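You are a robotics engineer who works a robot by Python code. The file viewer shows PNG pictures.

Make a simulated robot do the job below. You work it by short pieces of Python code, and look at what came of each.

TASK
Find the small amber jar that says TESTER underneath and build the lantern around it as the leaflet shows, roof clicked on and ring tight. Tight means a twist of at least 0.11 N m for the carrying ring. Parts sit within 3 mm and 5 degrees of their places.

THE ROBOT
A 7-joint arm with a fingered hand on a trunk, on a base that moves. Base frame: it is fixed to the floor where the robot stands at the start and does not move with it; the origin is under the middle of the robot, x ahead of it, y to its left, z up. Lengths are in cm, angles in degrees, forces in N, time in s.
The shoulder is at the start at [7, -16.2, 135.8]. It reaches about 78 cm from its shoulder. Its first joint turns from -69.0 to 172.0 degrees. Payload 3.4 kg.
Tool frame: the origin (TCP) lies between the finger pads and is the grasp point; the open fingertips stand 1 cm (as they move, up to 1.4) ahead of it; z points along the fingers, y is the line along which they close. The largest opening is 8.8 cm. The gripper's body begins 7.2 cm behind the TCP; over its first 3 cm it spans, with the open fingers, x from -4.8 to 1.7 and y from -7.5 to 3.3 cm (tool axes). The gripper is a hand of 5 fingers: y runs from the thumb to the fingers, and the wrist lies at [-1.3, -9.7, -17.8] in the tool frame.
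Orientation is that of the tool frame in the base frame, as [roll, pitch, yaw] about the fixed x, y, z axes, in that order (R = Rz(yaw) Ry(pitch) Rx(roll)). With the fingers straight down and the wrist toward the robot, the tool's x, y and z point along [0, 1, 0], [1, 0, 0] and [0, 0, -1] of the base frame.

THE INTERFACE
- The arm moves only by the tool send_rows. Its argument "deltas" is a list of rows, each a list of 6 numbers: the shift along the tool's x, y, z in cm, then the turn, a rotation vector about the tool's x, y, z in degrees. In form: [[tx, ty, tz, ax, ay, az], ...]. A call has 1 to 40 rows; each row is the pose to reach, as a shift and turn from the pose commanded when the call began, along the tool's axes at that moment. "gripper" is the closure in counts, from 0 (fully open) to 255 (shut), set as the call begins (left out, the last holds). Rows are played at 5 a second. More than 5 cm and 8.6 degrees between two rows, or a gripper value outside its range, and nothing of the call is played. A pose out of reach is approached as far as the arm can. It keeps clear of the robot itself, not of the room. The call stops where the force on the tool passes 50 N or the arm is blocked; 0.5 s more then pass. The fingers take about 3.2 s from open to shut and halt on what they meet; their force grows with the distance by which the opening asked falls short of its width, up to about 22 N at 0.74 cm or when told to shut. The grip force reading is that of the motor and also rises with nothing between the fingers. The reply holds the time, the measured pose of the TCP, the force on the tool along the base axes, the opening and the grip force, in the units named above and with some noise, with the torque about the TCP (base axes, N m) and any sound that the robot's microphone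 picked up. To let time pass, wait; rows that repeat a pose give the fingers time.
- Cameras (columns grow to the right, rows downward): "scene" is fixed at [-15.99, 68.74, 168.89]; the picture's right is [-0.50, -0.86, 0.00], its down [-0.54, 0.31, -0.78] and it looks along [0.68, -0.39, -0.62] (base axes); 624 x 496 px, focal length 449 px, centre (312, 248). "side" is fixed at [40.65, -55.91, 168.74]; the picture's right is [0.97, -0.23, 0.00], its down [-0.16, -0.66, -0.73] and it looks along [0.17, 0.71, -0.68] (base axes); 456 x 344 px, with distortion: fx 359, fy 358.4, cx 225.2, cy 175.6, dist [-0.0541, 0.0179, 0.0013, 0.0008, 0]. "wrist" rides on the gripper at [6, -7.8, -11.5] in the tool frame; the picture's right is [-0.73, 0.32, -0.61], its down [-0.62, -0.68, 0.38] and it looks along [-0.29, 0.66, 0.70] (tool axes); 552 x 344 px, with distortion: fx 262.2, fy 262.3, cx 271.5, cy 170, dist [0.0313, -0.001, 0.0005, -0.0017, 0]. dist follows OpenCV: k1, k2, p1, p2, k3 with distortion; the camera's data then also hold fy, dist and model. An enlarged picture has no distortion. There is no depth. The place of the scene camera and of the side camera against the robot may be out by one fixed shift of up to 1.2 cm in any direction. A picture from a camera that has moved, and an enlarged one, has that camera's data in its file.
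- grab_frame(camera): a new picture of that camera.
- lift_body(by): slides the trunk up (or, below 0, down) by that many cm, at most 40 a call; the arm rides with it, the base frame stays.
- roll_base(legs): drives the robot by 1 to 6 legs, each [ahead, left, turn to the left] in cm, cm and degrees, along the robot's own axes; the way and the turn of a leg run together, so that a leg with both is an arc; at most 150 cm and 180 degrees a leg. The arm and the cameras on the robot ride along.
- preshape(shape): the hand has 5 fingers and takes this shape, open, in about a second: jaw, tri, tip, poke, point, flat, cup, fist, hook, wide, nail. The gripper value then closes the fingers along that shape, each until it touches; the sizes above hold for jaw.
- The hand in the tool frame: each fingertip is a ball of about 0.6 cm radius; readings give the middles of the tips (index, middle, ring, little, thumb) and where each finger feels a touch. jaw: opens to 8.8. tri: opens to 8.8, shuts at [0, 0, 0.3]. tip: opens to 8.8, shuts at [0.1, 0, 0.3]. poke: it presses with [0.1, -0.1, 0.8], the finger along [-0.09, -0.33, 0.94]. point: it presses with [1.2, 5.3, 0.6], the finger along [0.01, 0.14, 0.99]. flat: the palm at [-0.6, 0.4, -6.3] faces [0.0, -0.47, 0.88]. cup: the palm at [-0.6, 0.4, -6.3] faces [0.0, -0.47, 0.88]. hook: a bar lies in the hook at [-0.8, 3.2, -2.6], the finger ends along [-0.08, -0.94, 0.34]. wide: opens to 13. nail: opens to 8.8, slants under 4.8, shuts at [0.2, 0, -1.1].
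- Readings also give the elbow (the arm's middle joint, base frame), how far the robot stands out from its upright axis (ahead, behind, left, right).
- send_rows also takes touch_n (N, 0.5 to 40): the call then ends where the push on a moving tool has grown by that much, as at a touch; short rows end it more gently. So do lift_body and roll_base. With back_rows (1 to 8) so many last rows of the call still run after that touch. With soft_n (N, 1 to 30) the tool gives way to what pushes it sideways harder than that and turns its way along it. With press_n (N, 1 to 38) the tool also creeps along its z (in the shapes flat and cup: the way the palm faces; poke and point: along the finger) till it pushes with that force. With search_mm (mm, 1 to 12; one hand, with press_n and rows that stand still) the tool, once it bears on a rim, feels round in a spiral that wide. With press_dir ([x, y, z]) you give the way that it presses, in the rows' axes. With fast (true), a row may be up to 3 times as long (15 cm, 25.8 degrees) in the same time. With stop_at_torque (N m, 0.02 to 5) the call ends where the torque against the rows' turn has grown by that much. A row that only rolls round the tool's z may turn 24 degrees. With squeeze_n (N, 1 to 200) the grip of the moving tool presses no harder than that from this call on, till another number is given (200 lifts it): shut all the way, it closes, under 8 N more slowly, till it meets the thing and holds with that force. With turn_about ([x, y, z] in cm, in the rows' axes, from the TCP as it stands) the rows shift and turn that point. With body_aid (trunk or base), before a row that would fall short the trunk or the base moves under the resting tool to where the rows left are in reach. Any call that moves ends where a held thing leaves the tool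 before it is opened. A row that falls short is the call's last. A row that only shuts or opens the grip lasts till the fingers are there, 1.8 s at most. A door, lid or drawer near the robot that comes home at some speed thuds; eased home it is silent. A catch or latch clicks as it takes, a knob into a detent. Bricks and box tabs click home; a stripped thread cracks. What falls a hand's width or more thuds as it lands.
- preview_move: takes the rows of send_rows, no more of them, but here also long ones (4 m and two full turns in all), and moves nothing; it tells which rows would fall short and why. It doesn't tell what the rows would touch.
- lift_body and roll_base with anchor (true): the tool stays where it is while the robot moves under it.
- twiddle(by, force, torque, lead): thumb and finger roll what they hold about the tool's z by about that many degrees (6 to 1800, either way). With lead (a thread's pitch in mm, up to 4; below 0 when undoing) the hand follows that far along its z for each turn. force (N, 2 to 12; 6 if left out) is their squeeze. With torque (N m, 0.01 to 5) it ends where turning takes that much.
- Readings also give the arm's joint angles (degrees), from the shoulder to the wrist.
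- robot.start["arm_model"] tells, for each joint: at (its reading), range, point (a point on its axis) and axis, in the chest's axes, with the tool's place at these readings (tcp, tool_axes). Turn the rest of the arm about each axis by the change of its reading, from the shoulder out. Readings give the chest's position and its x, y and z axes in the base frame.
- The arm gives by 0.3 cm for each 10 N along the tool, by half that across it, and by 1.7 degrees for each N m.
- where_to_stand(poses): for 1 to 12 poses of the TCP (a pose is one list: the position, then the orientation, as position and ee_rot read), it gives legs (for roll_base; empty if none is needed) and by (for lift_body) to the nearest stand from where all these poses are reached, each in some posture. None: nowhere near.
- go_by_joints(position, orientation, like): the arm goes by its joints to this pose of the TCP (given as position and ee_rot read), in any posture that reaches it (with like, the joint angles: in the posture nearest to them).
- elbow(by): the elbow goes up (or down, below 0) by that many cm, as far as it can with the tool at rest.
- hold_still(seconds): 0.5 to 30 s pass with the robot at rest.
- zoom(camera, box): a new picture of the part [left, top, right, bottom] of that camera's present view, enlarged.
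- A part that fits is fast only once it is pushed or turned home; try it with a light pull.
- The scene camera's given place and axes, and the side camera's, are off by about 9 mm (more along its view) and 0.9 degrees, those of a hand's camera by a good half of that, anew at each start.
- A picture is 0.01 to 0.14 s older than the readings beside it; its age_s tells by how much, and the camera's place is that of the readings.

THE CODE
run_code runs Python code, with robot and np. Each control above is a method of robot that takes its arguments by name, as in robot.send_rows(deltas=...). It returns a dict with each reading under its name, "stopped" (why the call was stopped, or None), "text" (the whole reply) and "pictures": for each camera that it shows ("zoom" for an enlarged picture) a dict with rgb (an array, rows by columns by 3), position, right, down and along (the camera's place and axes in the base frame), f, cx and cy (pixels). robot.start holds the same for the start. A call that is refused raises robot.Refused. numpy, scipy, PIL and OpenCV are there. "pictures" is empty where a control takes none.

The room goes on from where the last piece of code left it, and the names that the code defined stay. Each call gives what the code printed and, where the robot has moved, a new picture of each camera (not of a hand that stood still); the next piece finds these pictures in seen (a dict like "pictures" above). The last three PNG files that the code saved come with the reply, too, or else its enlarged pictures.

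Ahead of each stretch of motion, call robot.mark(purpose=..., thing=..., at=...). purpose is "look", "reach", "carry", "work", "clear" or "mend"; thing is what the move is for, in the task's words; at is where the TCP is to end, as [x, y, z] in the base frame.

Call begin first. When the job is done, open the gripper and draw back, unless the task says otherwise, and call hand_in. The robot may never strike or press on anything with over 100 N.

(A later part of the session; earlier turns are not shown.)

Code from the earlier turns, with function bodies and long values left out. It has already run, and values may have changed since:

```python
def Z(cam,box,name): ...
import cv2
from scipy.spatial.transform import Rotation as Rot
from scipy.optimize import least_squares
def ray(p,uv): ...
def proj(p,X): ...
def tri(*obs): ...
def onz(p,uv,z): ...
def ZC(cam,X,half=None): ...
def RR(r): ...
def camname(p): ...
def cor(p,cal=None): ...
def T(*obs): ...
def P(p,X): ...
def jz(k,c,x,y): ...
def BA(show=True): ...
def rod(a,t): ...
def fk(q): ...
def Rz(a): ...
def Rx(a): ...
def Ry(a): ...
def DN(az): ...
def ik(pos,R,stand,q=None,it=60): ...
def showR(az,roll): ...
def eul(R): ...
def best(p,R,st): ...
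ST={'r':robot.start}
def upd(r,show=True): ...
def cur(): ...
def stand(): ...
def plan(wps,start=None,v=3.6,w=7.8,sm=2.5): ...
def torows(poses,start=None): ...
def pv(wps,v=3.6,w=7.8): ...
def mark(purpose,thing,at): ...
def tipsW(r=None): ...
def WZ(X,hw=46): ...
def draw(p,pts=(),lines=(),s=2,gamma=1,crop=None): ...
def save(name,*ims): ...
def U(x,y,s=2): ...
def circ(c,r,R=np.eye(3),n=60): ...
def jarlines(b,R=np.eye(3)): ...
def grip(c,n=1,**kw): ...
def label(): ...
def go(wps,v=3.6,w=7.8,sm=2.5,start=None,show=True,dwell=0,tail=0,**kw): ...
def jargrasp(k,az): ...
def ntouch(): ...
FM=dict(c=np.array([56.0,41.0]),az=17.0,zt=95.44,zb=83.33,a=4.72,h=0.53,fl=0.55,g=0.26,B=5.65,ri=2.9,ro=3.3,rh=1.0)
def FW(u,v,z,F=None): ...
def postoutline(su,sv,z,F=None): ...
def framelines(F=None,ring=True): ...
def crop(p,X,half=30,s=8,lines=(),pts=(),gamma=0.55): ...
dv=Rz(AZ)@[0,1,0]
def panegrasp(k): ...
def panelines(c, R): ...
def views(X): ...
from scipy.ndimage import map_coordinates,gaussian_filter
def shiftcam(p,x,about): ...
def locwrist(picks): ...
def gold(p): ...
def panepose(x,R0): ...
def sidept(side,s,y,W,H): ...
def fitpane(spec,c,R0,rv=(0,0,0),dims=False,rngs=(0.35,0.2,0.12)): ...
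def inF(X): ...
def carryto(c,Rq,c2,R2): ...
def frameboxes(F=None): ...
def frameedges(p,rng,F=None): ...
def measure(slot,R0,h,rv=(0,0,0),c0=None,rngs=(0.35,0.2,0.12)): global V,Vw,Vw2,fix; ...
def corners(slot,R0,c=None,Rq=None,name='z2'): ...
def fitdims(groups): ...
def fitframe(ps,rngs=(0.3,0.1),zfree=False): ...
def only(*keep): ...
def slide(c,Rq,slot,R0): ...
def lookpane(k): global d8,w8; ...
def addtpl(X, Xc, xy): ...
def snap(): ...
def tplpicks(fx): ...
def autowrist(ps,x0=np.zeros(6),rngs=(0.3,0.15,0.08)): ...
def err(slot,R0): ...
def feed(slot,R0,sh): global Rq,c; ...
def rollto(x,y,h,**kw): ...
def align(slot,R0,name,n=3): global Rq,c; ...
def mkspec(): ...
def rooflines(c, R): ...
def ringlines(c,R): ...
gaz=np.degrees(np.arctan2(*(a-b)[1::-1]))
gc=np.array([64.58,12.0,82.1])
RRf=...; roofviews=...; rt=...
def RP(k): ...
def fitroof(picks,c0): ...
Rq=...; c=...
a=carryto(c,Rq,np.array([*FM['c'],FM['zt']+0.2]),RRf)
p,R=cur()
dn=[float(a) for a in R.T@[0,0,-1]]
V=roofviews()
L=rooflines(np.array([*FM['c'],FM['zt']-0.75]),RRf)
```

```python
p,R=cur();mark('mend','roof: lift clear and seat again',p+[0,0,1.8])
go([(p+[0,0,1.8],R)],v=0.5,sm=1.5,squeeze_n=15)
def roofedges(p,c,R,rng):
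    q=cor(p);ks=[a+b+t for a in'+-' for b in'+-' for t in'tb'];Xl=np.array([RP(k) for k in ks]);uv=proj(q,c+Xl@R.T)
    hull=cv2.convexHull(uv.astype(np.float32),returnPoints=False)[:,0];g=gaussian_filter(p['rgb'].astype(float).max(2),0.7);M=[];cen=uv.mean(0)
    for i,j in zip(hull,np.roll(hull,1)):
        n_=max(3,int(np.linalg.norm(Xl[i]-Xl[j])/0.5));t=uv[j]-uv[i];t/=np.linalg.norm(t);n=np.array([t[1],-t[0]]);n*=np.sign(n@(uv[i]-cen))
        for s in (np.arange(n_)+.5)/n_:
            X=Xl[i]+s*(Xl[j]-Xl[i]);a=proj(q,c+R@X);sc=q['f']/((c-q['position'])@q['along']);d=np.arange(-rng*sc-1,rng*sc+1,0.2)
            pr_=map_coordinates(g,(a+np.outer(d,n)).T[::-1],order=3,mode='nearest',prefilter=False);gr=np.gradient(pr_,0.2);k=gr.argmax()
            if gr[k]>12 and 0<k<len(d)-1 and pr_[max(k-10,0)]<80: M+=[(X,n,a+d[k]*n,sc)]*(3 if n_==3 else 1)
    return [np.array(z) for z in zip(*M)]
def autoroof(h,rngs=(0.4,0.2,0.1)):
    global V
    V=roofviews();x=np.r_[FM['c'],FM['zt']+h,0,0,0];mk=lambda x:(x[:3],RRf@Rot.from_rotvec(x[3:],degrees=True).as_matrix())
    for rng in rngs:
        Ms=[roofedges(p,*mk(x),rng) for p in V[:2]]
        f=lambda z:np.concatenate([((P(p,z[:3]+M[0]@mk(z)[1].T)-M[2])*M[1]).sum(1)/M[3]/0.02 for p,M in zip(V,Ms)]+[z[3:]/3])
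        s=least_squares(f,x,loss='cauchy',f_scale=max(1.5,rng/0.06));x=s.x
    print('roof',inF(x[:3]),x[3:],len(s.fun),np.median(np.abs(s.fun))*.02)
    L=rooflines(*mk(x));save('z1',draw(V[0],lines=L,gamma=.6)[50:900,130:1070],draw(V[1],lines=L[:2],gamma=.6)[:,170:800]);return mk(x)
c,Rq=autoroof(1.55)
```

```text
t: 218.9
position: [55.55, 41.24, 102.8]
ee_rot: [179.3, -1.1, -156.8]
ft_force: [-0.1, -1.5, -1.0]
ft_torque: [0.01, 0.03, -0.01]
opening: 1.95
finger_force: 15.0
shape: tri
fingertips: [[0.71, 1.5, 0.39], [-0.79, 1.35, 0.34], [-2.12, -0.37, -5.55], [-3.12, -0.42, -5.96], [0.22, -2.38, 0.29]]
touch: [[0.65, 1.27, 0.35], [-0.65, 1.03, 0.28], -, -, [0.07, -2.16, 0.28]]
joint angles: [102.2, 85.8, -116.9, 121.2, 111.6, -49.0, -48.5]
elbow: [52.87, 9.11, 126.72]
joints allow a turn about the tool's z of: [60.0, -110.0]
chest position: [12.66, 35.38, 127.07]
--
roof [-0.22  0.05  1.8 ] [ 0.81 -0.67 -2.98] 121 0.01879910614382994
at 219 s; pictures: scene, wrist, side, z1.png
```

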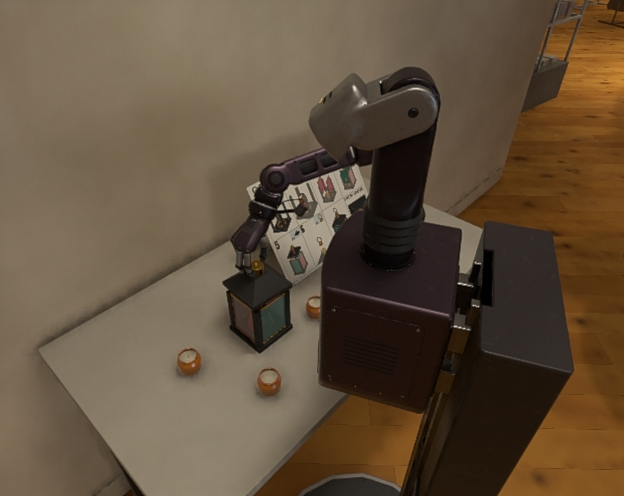

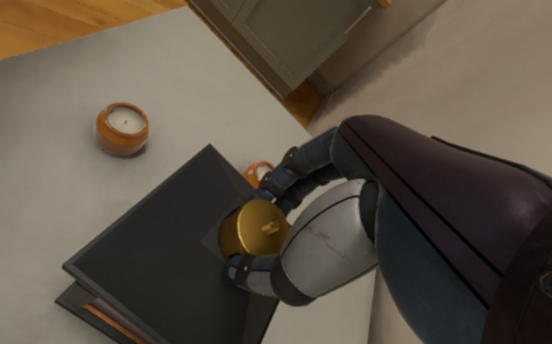

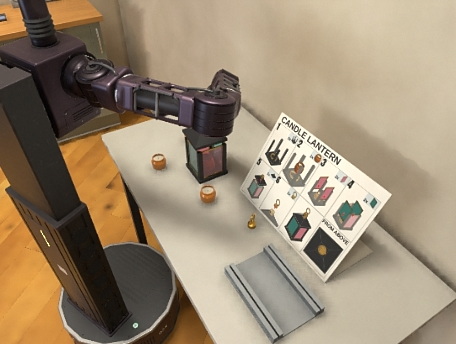

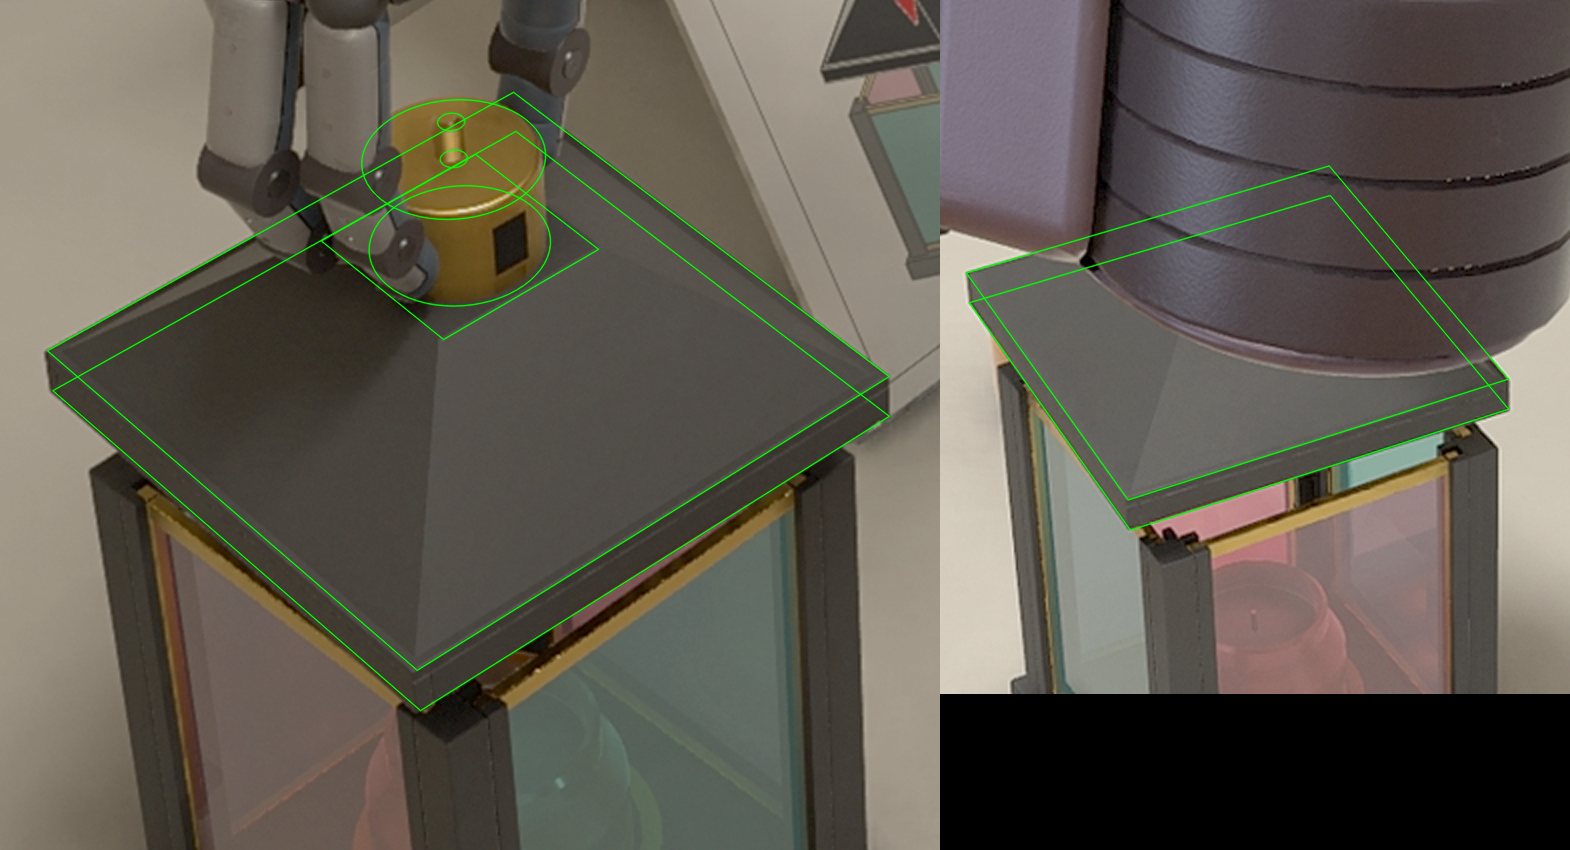

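```python
def seatroof():
    global c,Rq
    go([carryto(c,Rq,np.array([*FM['c'],FM['zt']+0.35]),RRf)],v=0.4,w=0.9,sm=1.5,show=False)
    c,Rq=autoroof(0.35)
    if np.abs(inF(c)[:2]).max()>0.25 or np.linalg.norm(Rot.from_matrix(RRf.T@Rq).as_rotvec(degrees=True))>2: return
    a=carryto(c,Rq,np.array([*FM['c'],FM['zt']+0.2]),RRf)
    go([(a[0],a[1],0.15),(a[0]+[0,0,-1.15],a[1],0.16)],sm=0.8,touch_n=3.5)
    c,Rq=autoroof(0.2+cur()[0][2]-a[0][2])
seatroof()
```

```text
roof [0.03 0.04 0.26] [-0.32  0.58  5.89] 145 0.01988100503916088
at 221 s; pictures: scene, wrist, side, z1.png
```

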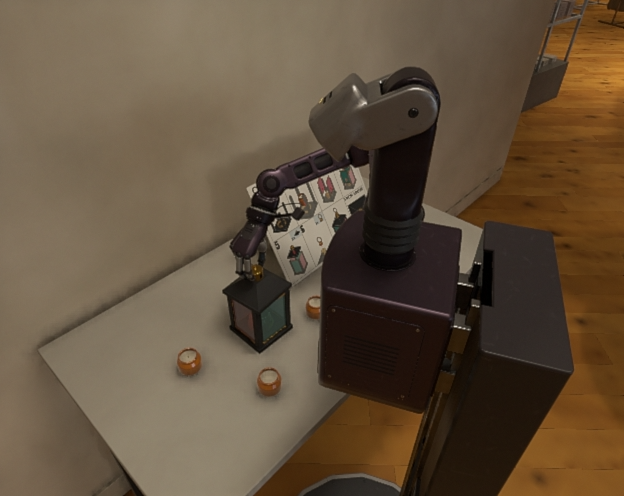

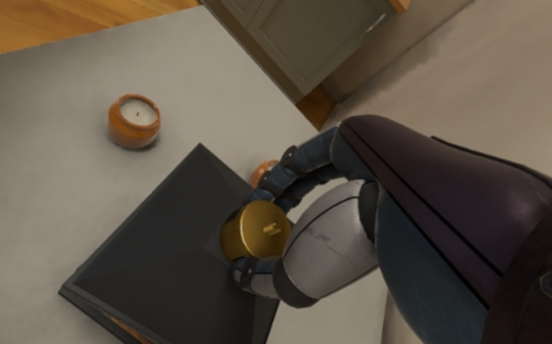

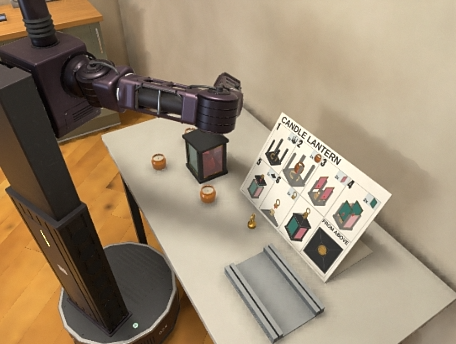

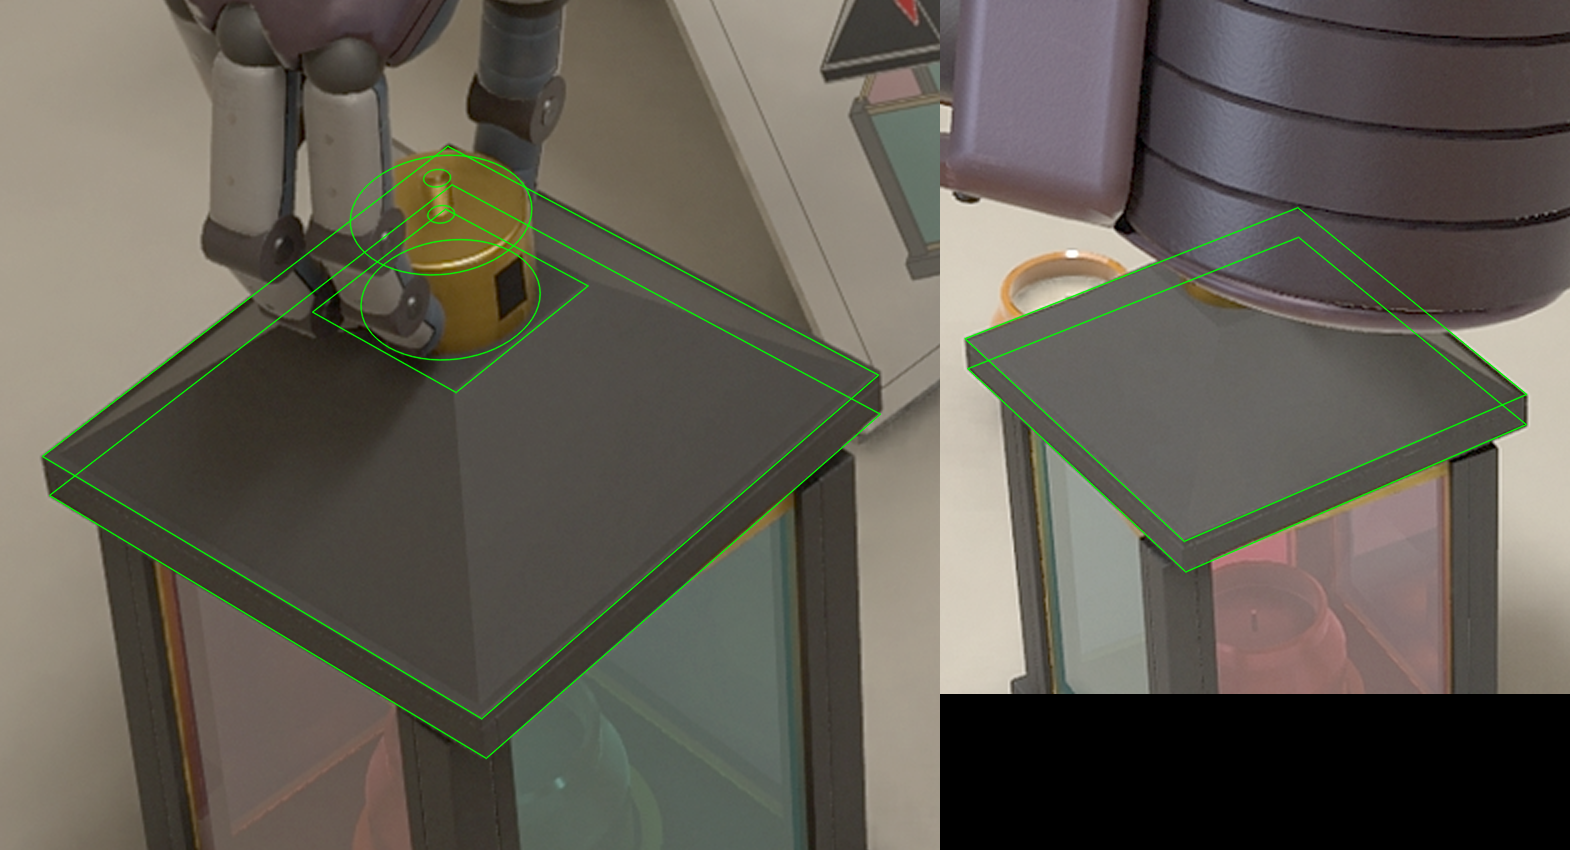

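```python
go([carryto(c,Rq,c+[0,0,0.05],Rz(-3)@Rq)],v=0.4,w=0.9,sm=1.5,squeeze_n=8,tail=3)
c,Rq=autoroof(0.3)
```

```text
t: 222.3
position: [55.84, 41.39, 101.4]
ee_rot: [-179.8, -1.5, -157.0]
ft_force: [-0.3, 0.3, -1.1]
mean force: [0.14, -0.26, -2.09]
ft_torque: [0.02, -0.03, -0.03]
opening: 2.26
finger_force: 7.9
shape: tri
fingertips: [[0.68, 1.44, 0.39], [-0.75, 1.53, 0.4], [-2.12, -0.37, -5.55], [-3.12, -0.42, -5.96], [-0.05, -2.48, 0.32]]
touch: [[0.61, 1.21, 0.42], [-0.55, 1.06, 0.42], -, -, [0.01, -2.11, 0.29]]
joint angles: [99.9, 84.2, -117.5, 119.8, 111.0, -47.2, -48.9]
elbow: [53.18, 9.7, 126.75]
joints allow a turn about the tool's z of: [70.0, -110.0]
chest position: [12.66, 35.39, 127.07]
--
roof [-0.08  0.09  0.34] [ 0.02  0.3  -1.57] 136 0.02369429447302391
at 222 s; pictures: scene, wrist, side, z1.png
```

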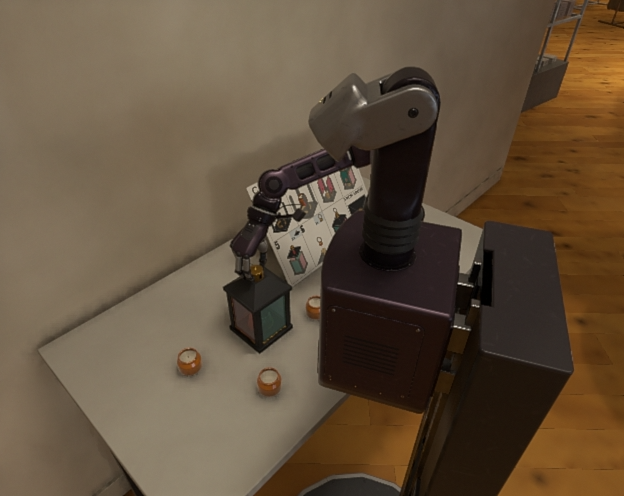

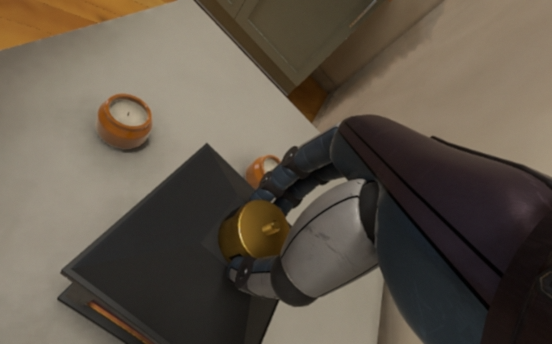

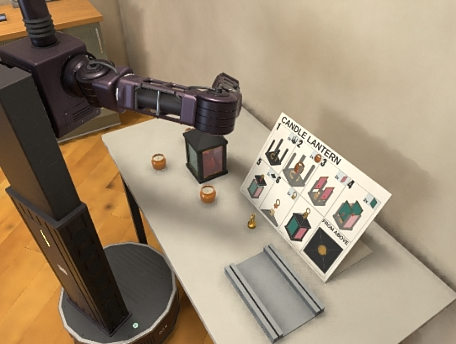

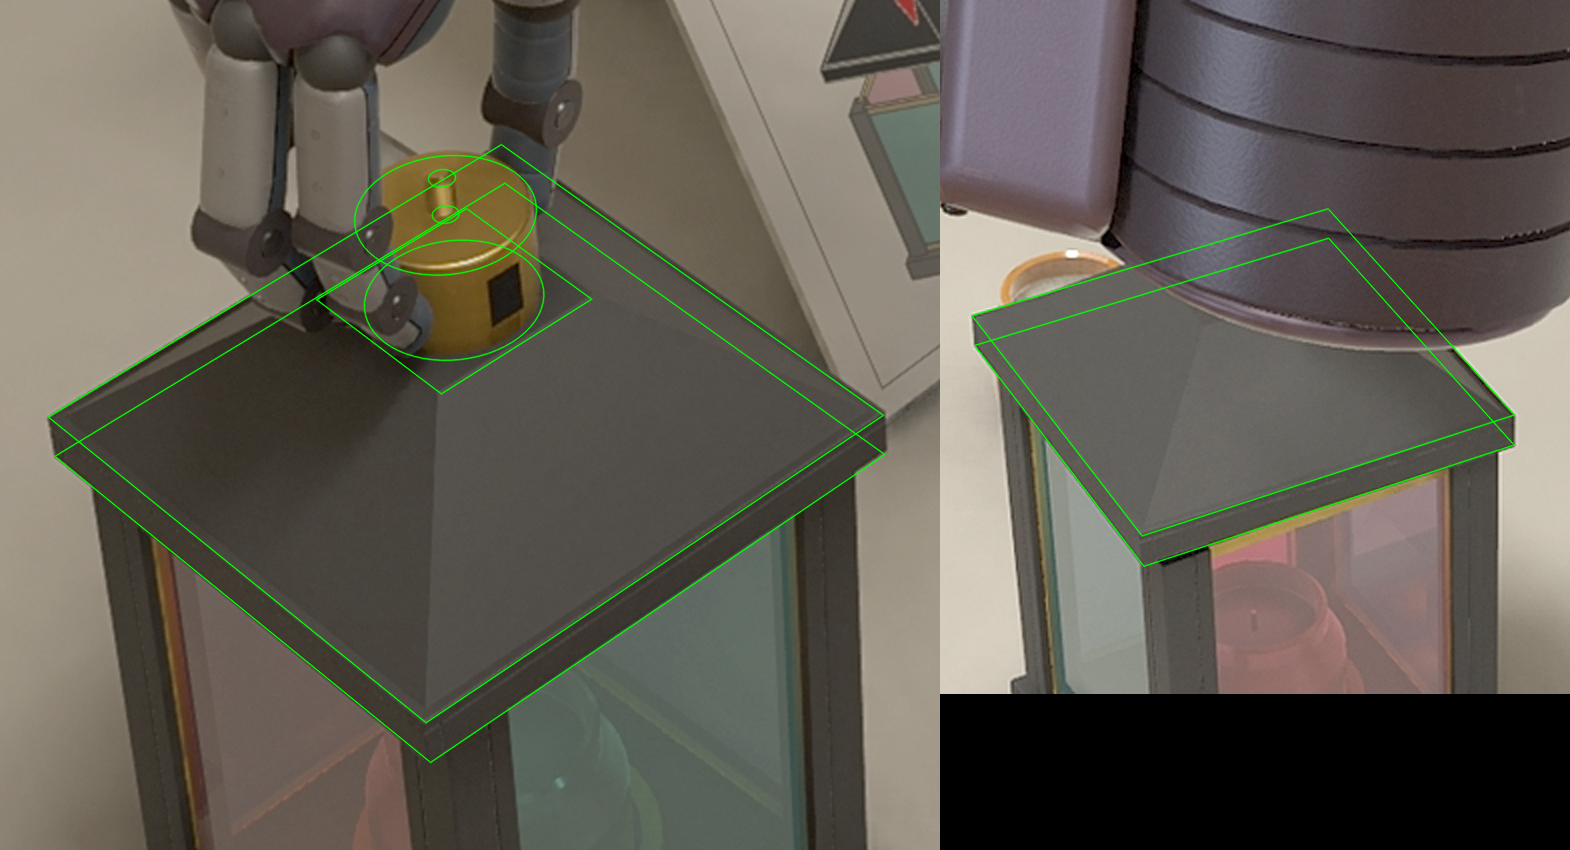

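```python
a=carryto(c,Rq,np.array([*FM['c'],FM['zt']+0.22]),RRf)
go([(a[0],a[1],0.15),(a[0]+[0,0,-1.15],a[1],0.16)],w=0.9,sm=0.8,touch_n=4)
c,Rq=autoroof(0.22+cur()[0][2]-a[0][2])
```

```text
t: 225.3
position: [55.98, 41.35, 100.31]
ee_rot: [-179.6, -1.4, -155.6]
ft_force: [-0.9, -0.3, 0.7]
ft_torque: [0.04, 0.02, 0.02]
opening: 2.31
finger_force: 8.1
shape: tri
fingertips: [[0.68, 1.44, 0.39], [-0.75, 1.53, 0.4], [-2.12, -0.37, -5.55], [-3.12, -0.42, -5.96], [-0.05, -2.48, 0.32]]
touch: [[0.55, 1.21, 0.39], [-0.61, 1.02, 0.43], -, -, [0.04, -2.13, 0.28]]
joint angles: [98.2, 83.3, -117.7, 118.4, 111.7, -46.3, -52.0]
elbow: [53.69, 10.03, 126.44]
joints allow a turn about the tool's z of: [70.0, -130.0]
chest position: [12.57, 35.38, 127.08]
stopped in row 10: the force on the tool changed by as much as was asked; the commanded pose now lies on the row's line, as far along as the tool got
--
roof [ 0.03 -0.02 -0.62] [0.45 0.08 0.17] 146 0.01776342238933149
at 225 s; pictures: scene, wrist, side, z1.png
```

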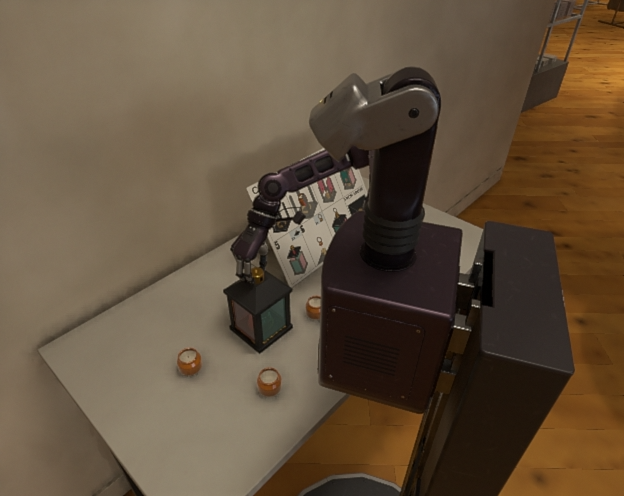

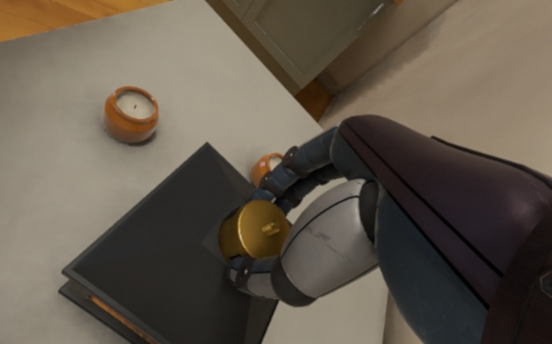

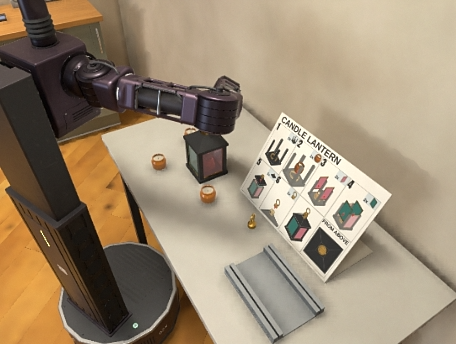

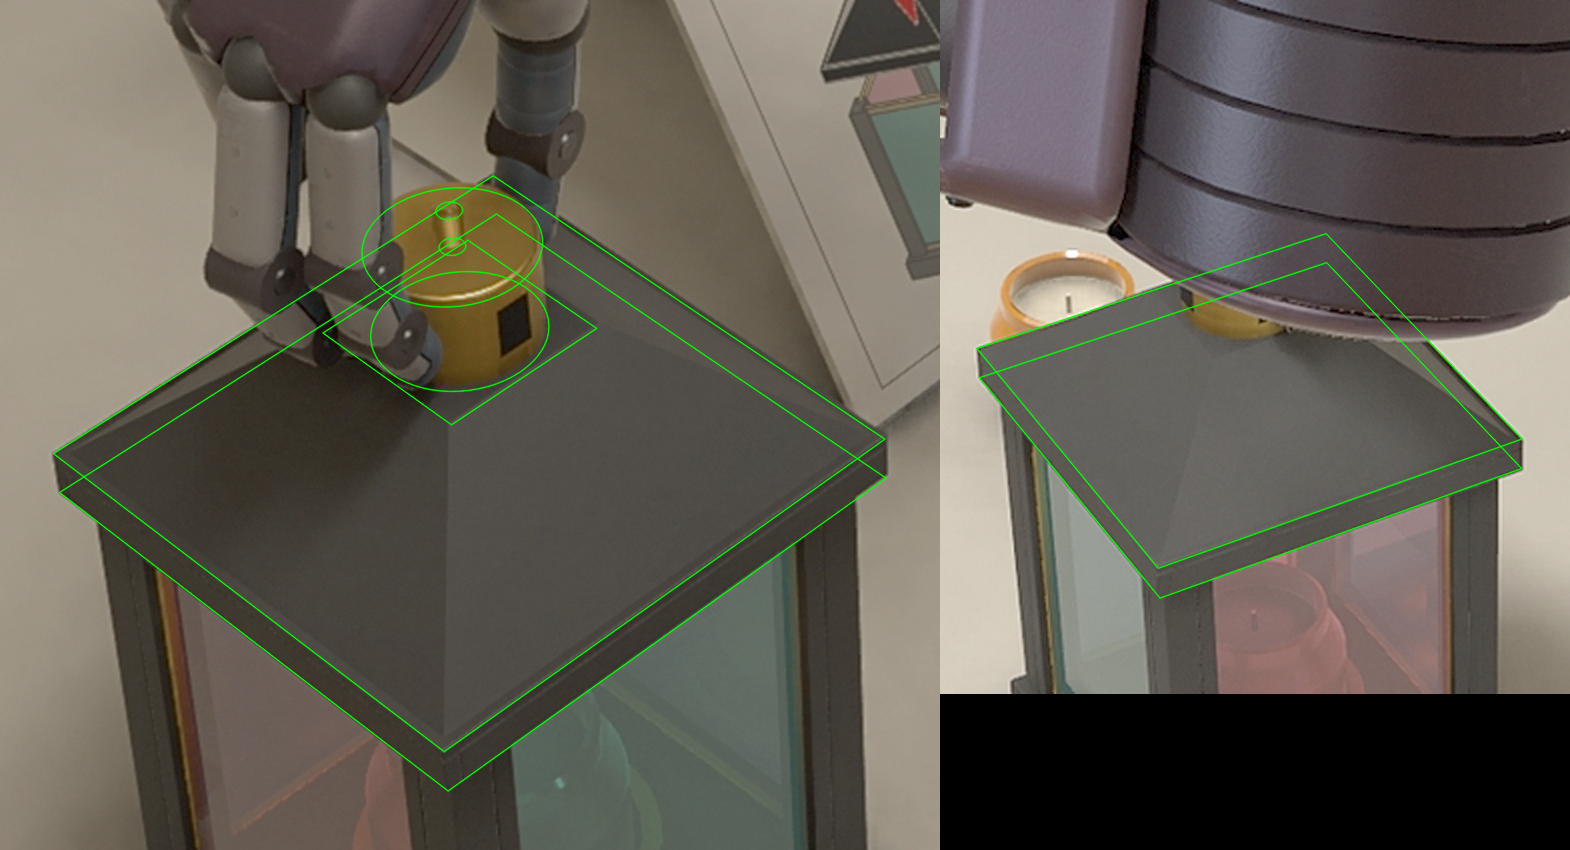

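```python
p,R=cur();dn=[float(a) for a in R.T@[0,0,-1]]
mark('work','roof: press until it clicks',p+[0,0,-0.3])
upd(robot.send_rows(deltas=[[0]*6]*11,gripper=255,squeeze_n=20,press_n=22,press_dir=dn))
c,Rq=autoroof(-0.75)
```

```text
t: 227.6
position: [55.83, 41.3, 100.16]
ee_rot: [-179.7, -0.9, -155.5]
ft_force: [-1.0, -2.3, 18.7]
mean force: [-1.69, -2.37, 16.7]
ft_torque: [-0.07, -0.02, 0.04]
opening: 2.14
finger_force: 20.2
shape: tri
fingertips: [[0.65, 1.45, 0.4], [-0.74, 1.37, 0.23], [-2.21, -0.26, -5.57], [-3.12, -0.42, -5.96], [-0.05, -2.48, 0.32]]
touch: [[0.66, 1.11, 0.34], [-0.6, 1.1, 0.29], -, -, [0.0, -2.12, 0.32]]
joint angles: [97.2, 82.9, -117.7, 118.0, 111.5, -45.4, -52.5]
elbow: [53.45, 9.97, 126.58]
joints allow a turn about the tool's z of: [80.0, -170.0]
chest position: [12.43, 35.27, 126.94]
heard: snap
--
roof [-0.01  0.01 -0.74] [ 0.5  -0.46  0.24] 146 0.01989659974304343
at 228 s; pictures: scene, wrist, side, z1.png
```

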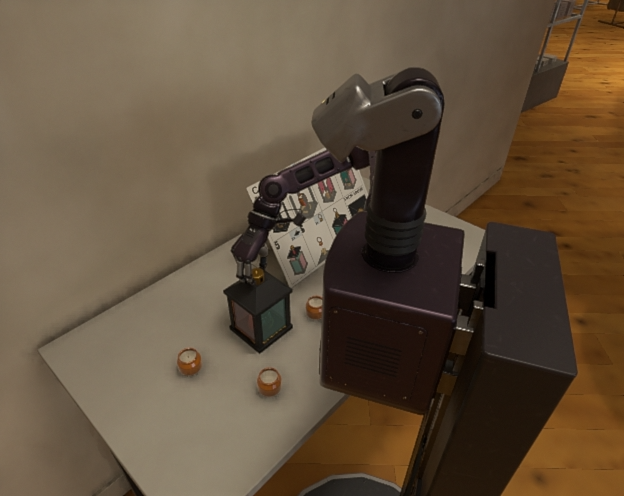

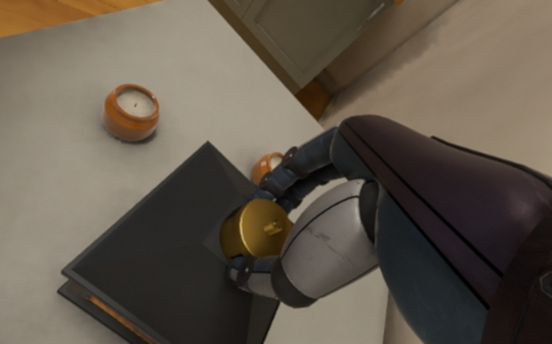

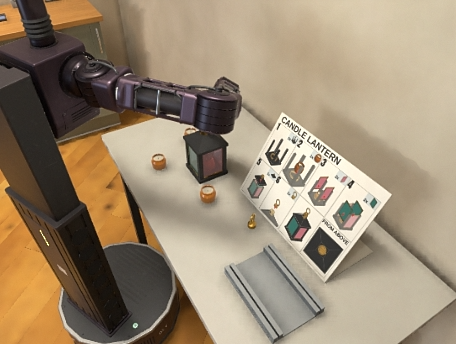

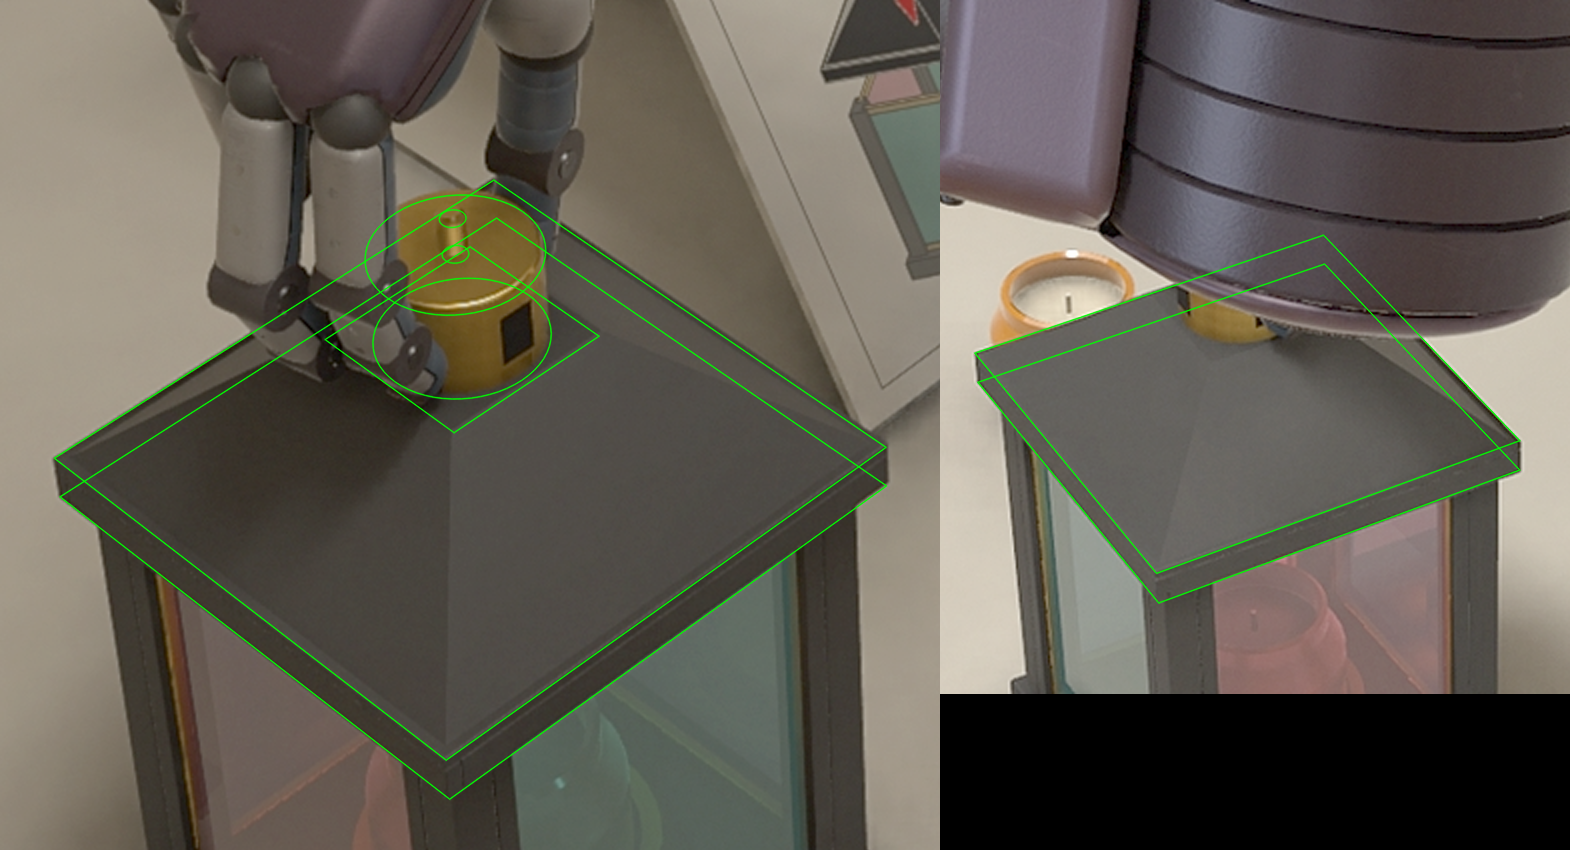

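```python
mark('work','roof: light pull to check',cur()[0]+[0,0,0.2])
def stepz(dz,n=2,**kw):
    p,R=cur();d=R.T@[0,0,dz];rows=[[float(a) for a in d*(i+1)/n]+[0,0,0] for i in range(n)]
    r=upd(robot.send_rows(deltas=rows+[rows[-1]]*2,**kw),False)
    print(round(dz,2),r['position'],r['ft_force'],r.get('mean force'),r.get('heard'),r['stopped']);return r
r=stepz(0.55,3,squeeze_n=14);tot=0.55
for i in range(6):
    fz=(r['ft_force'][2]+r['mean force'][2])/2
    if fz<-4.4 or r.get('heard'): break
    k=max((20-fz)/tot,12);dz=float(np.clip((fz+5)/k*0.9,0.04,0.4));tot+=dz
    r=stepz(dz)
c,Rq=autoroof(-0.72)
```

```text
0.55 [55.99, 41.36, 100.06] [-3.2, -0.8, 9.4] [-1.93, -0.65, 9.3] None None
0.4 [55.91, 41.24, 100.15] [0.0, 0.8, 0.3] [-1.4, 0.27, 1.54] None None
0.27 [55.92, 41.31, 100.24] [-2.8, 0.8, -3.4] [-2.93, 0.07, -3.45] None None
0.07 [55.91, 41.32, 100.25] [-3.0, -0.8, -5.4] [-2.9, -0.59, -4.23] None None
roof [-0.01  0.01 -0.74] [ 0.54 -0.48  0.23] 144 0.018265136366864658
at 232 s; pictures: scene, wrist, side, z1.png
```

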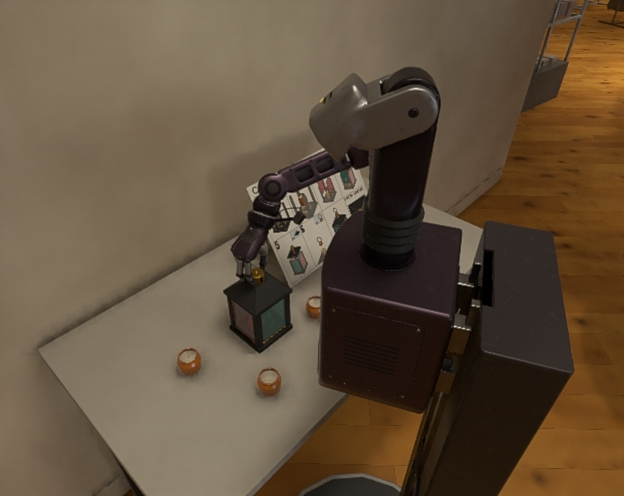

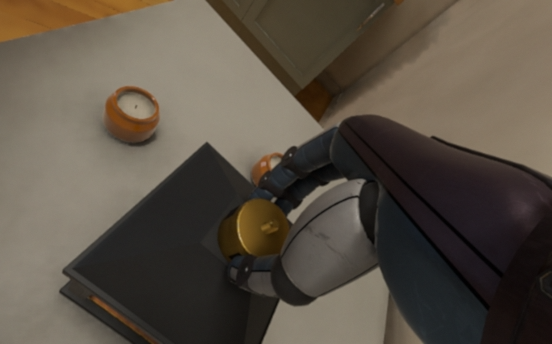

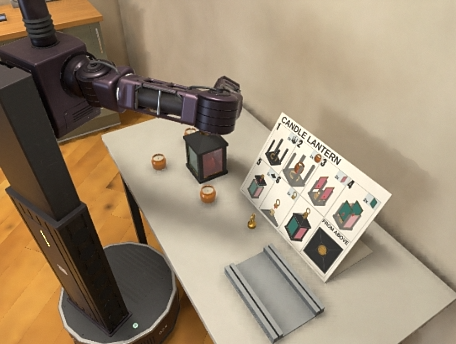

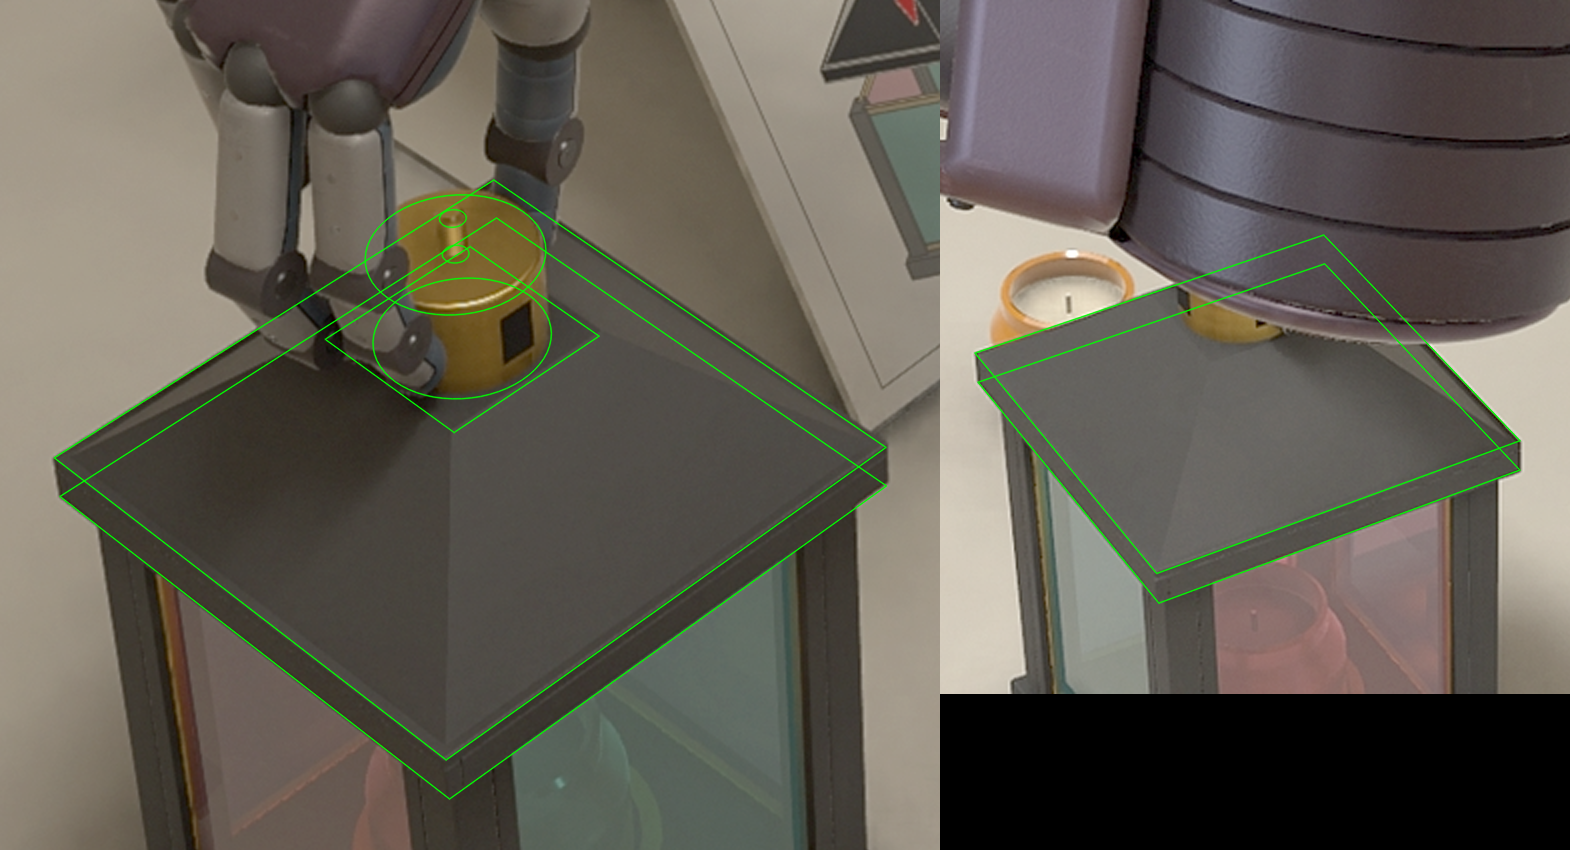

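```python
r=stepz(0.09)
c,Rq=autoroof(-0.72);only()
for st in [stand(),(*stand()[:3],133),(18,30,42,127),(20,28,30,133),(10,30,30,133),(16,28,20,135)]:
    out=[]
    for sg in(1,-1):
        q=np.array(ST['r']['joint angles'])
        for a in range(110,300 if sg>0 else -60,15*sg):
            q,e,m,el=ik([56,41,102.5],DN(a),st,q,it=40);out.append((a,round(min(m,q[3]-12)-10*e)))
    print(np.array(st),sorted(set(out)))
```

```text
0.09 [55.89, 41.29, 100.28] [-2.1, -0.5, -7.3] [-2.56, -1.08, -7.03] None None
roof [-0.01  0.01 -0.74] [ 0.54 -0.49  0.2 ] 146 0.017517804888719245
[ 12.66  35.36  41.9  126.99] [(-55, -39), (-40, -26), (-25, -37), (-10, -40), (5, -42), (20, -23), (35, -23), (50, 0), (65, 5), (80, 10), (95, 16), (110, 22), (125, 21), (140, 12), (155, 5), (170, 0), (185, -14), (200, -18), (215, -16), (230, -12), (245, -9), (260, -11), (275, -11), (290, -22)]
[ 12.66  35.36  41.9  133.  ] [(-55, -58), (-40, -28), (-25, -33), (-10, -35), (5, -65), (20, -6), (35, 3), (50, 6), (65, 10), (80, 15), (95, 21), (110, 27), (125, 28), (140, 17), (155, 10), (170, 5), (185, 1), (200, -6), (215, -7), (230, -6), (245, -4), (260, -2), (275, -1), (290, 0)]
[ 18  30  42 127] [(-55, -84), (-40, -53), (-25, -22), (-10, -3), (5, -35), (20, -47), (35, -52), (50, -53), (65, -25), (80, 2), (95, 7), (110, 13), (125, 19), (140, 18), (155, 12), (170, 7), (185, 3), (200, -1), (215, -5), (230, -6), (245, -4), (260, -2), (275, -1), (290, 0)]
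[ 20  28  30 133] [(-55, -64), (-40, -51), (-25, -21), (-10, 0), (5, -2), (20, -10), (35, -9), (50, 5), (65, 8), (80, 11), (95, 16), (110, 22), (125, 28), (140, 22), (155, 17), (170, 11), (185, 7), (200, 3), (215, 0), (230, -2), (245, -2), (260, -1), (275, 0), (290, 1)]
[ 10  30  30 133] [(-55, 3), (-40, 1), (-25, 0), (-10, -1), (5, -1), (20, 4), (35, 12), (50, 21), (65, 24), (80, 30), (95, 33), (110, 30), (125, 20), (140, 13), (155, 7), (170, 1), (185, -11), (200, -21), (215, -25), (230, -22), (245, -15), (260, -24), (275, -48), (290, -73)]
[ 16  28  20 135] [(-55, -8), (-40, 3), (-25, 1), (-10, 0), (5, 0), (20, 1), (35, 7), (50, 15), (65, 23), (80, 27), (95, 32), (110, 32), (125, 24), (140, 18), (155, 12), (170, 6), (185, 1), (200, -9), (215, -16), (230, -17), (245, -13), (260, -7), (275, -24), (290, -49)]
at 232 s; pictures: scene, wrist, side, 583_zoom.png, 584_zoom.png, 585_zoom.png
```

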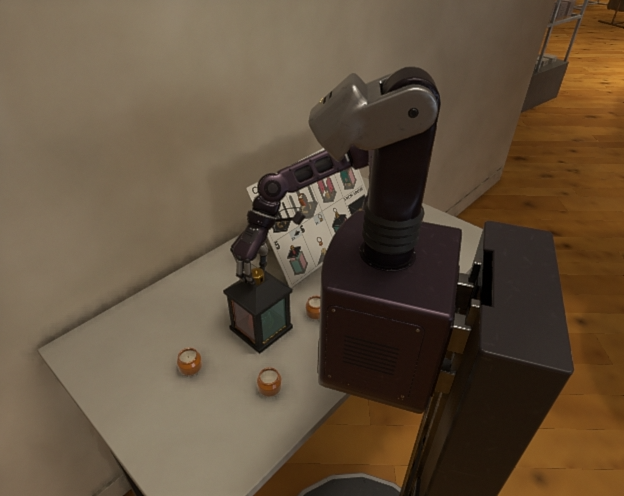

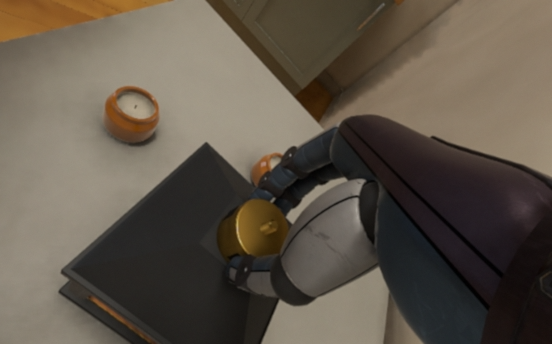

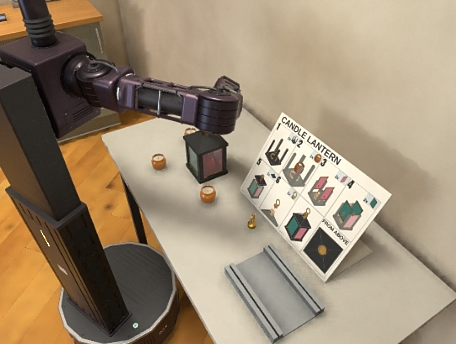

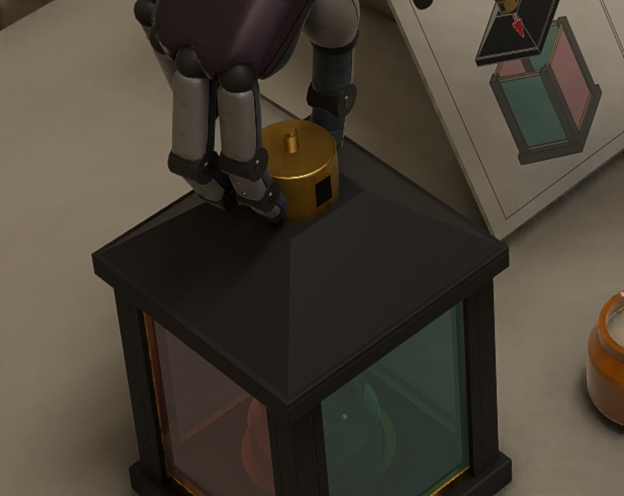

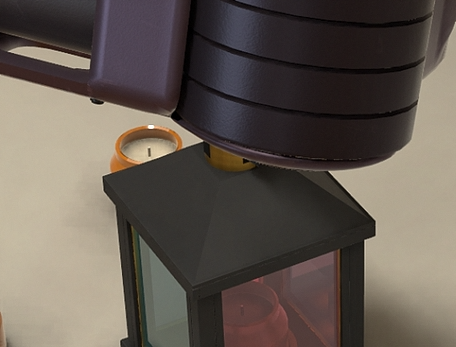

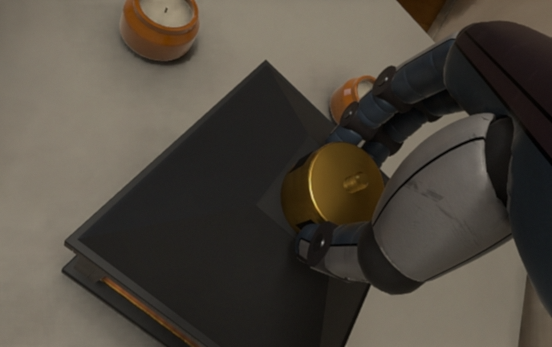

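```python
ROOF=(np.array([*FM['c'],FM['zt']-0.72]),RRf)
p,R=cur();mark('clear','roof',p+[0,0,7])
go([(p+[0,0,-0.25],R)],v=0.3,sm=0.9,gripper=105,tail=3)
gg=gc+[0,0,1.08];Rg=DN(-10);gg=gg+Rg@[0.15,0.15,0]
go([(p+[0,0,3],R,2),(p+[0,0,6],R),(p+[0,0,6]-13*dv,DN(75)),(gg+[0,0,14],DN(10)),(gg+[0,0,9],Rg)],show=False)
mark('reach','carrying ring',gg)
upd(robot.preshape(shape='jaw'))
w9=WZ(gc+[0,0,2],70);d9=ZC('side',gc+[0,0,4]);L=ringlines(gc,Rz(gaz));save('z1',draw(w9,lines=L,gamma=.7))
s5=ZC('scene',[*FM['c'],97]);d5=ZC('side',[*FM['c'],97]);L=rooflines(*ROOF);X=ROOF[0]+[0,0,6.3]
save('z2',crop(s5,X,60,5,L,gamma=.7)[0],crop(d5,X,60,5,L,gamma=.7)[0]);save('z3',draw(s5,gamma=.6,s=1),draw(d5,gamma=.6,s=1))
pv([(gg,Rg)])
```

```text
t: 233.9
position: [56.02, 41.42, 100.25]
ee_rot: [-179.6, -1.4, -155.5]
ft_force: [-0.8, 0.0, 0.0]
mean force: [0.16, -0.01, -0.29]
ft_torque: [0.0, 0.01, -0.01]
opening: 5.16
finger_force: 0.1
shape: tri
fingertips: [[0.71, 3.21, 0.31], [-0.69, 3.2, 0.29], [-2.1, -0.53, -4.79], [-3.06, -0.72, -5.09], [0.03, -3.31, 0.25]]
joint angles: [97.2, 83.1, -117.0, 118.2, 111.6, -46.2, -52.1]
elbow: [53.59, 10.06, 126.45]
joints allow a turn about the tool's z of: [70.0, -130.0]
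chest position: [12.64, 35.38, 127.0]
--
t: 239.5
position: [64.69, 12.03, 92.11]
ee_rot: [-179.9, -0.2, 80.1]
ft_force: [-0.1, 0.9, 0.6]
ft_torque: [-0.03, 0.0, -0.01]
opening: 8.21
finger_force: 0.0
shape: jaw
fingertips: [[0.53, 4.89, 0.22], [-0.86, 5.08, 0.37], [-2.28, 4.49, 0.12], [-3.72, 3.98, -1.26], [-0.01, -5.03, 0.07]]
joint angles: [121.0, 133.9, -134.8, 116.8, 31.1, -57.6, 56.2]
elbow: [32.19, -0.07, 114.67]
chest position: [12.54, 35.28, 127.08]
--
5 rows: every row is in reach
fingertips at the last pose, as now bent (base frame): [[69.8, 11.8, 83.0], [69.6, 10.4, 82.9], [68.9, 9.1, 83.1], [68.1, 7.8, 84.4], [59.9, 13.0, 83.1]]
at 239 s; pictures: scene, wrist, side, z1.png, z2.png, z3.png
```

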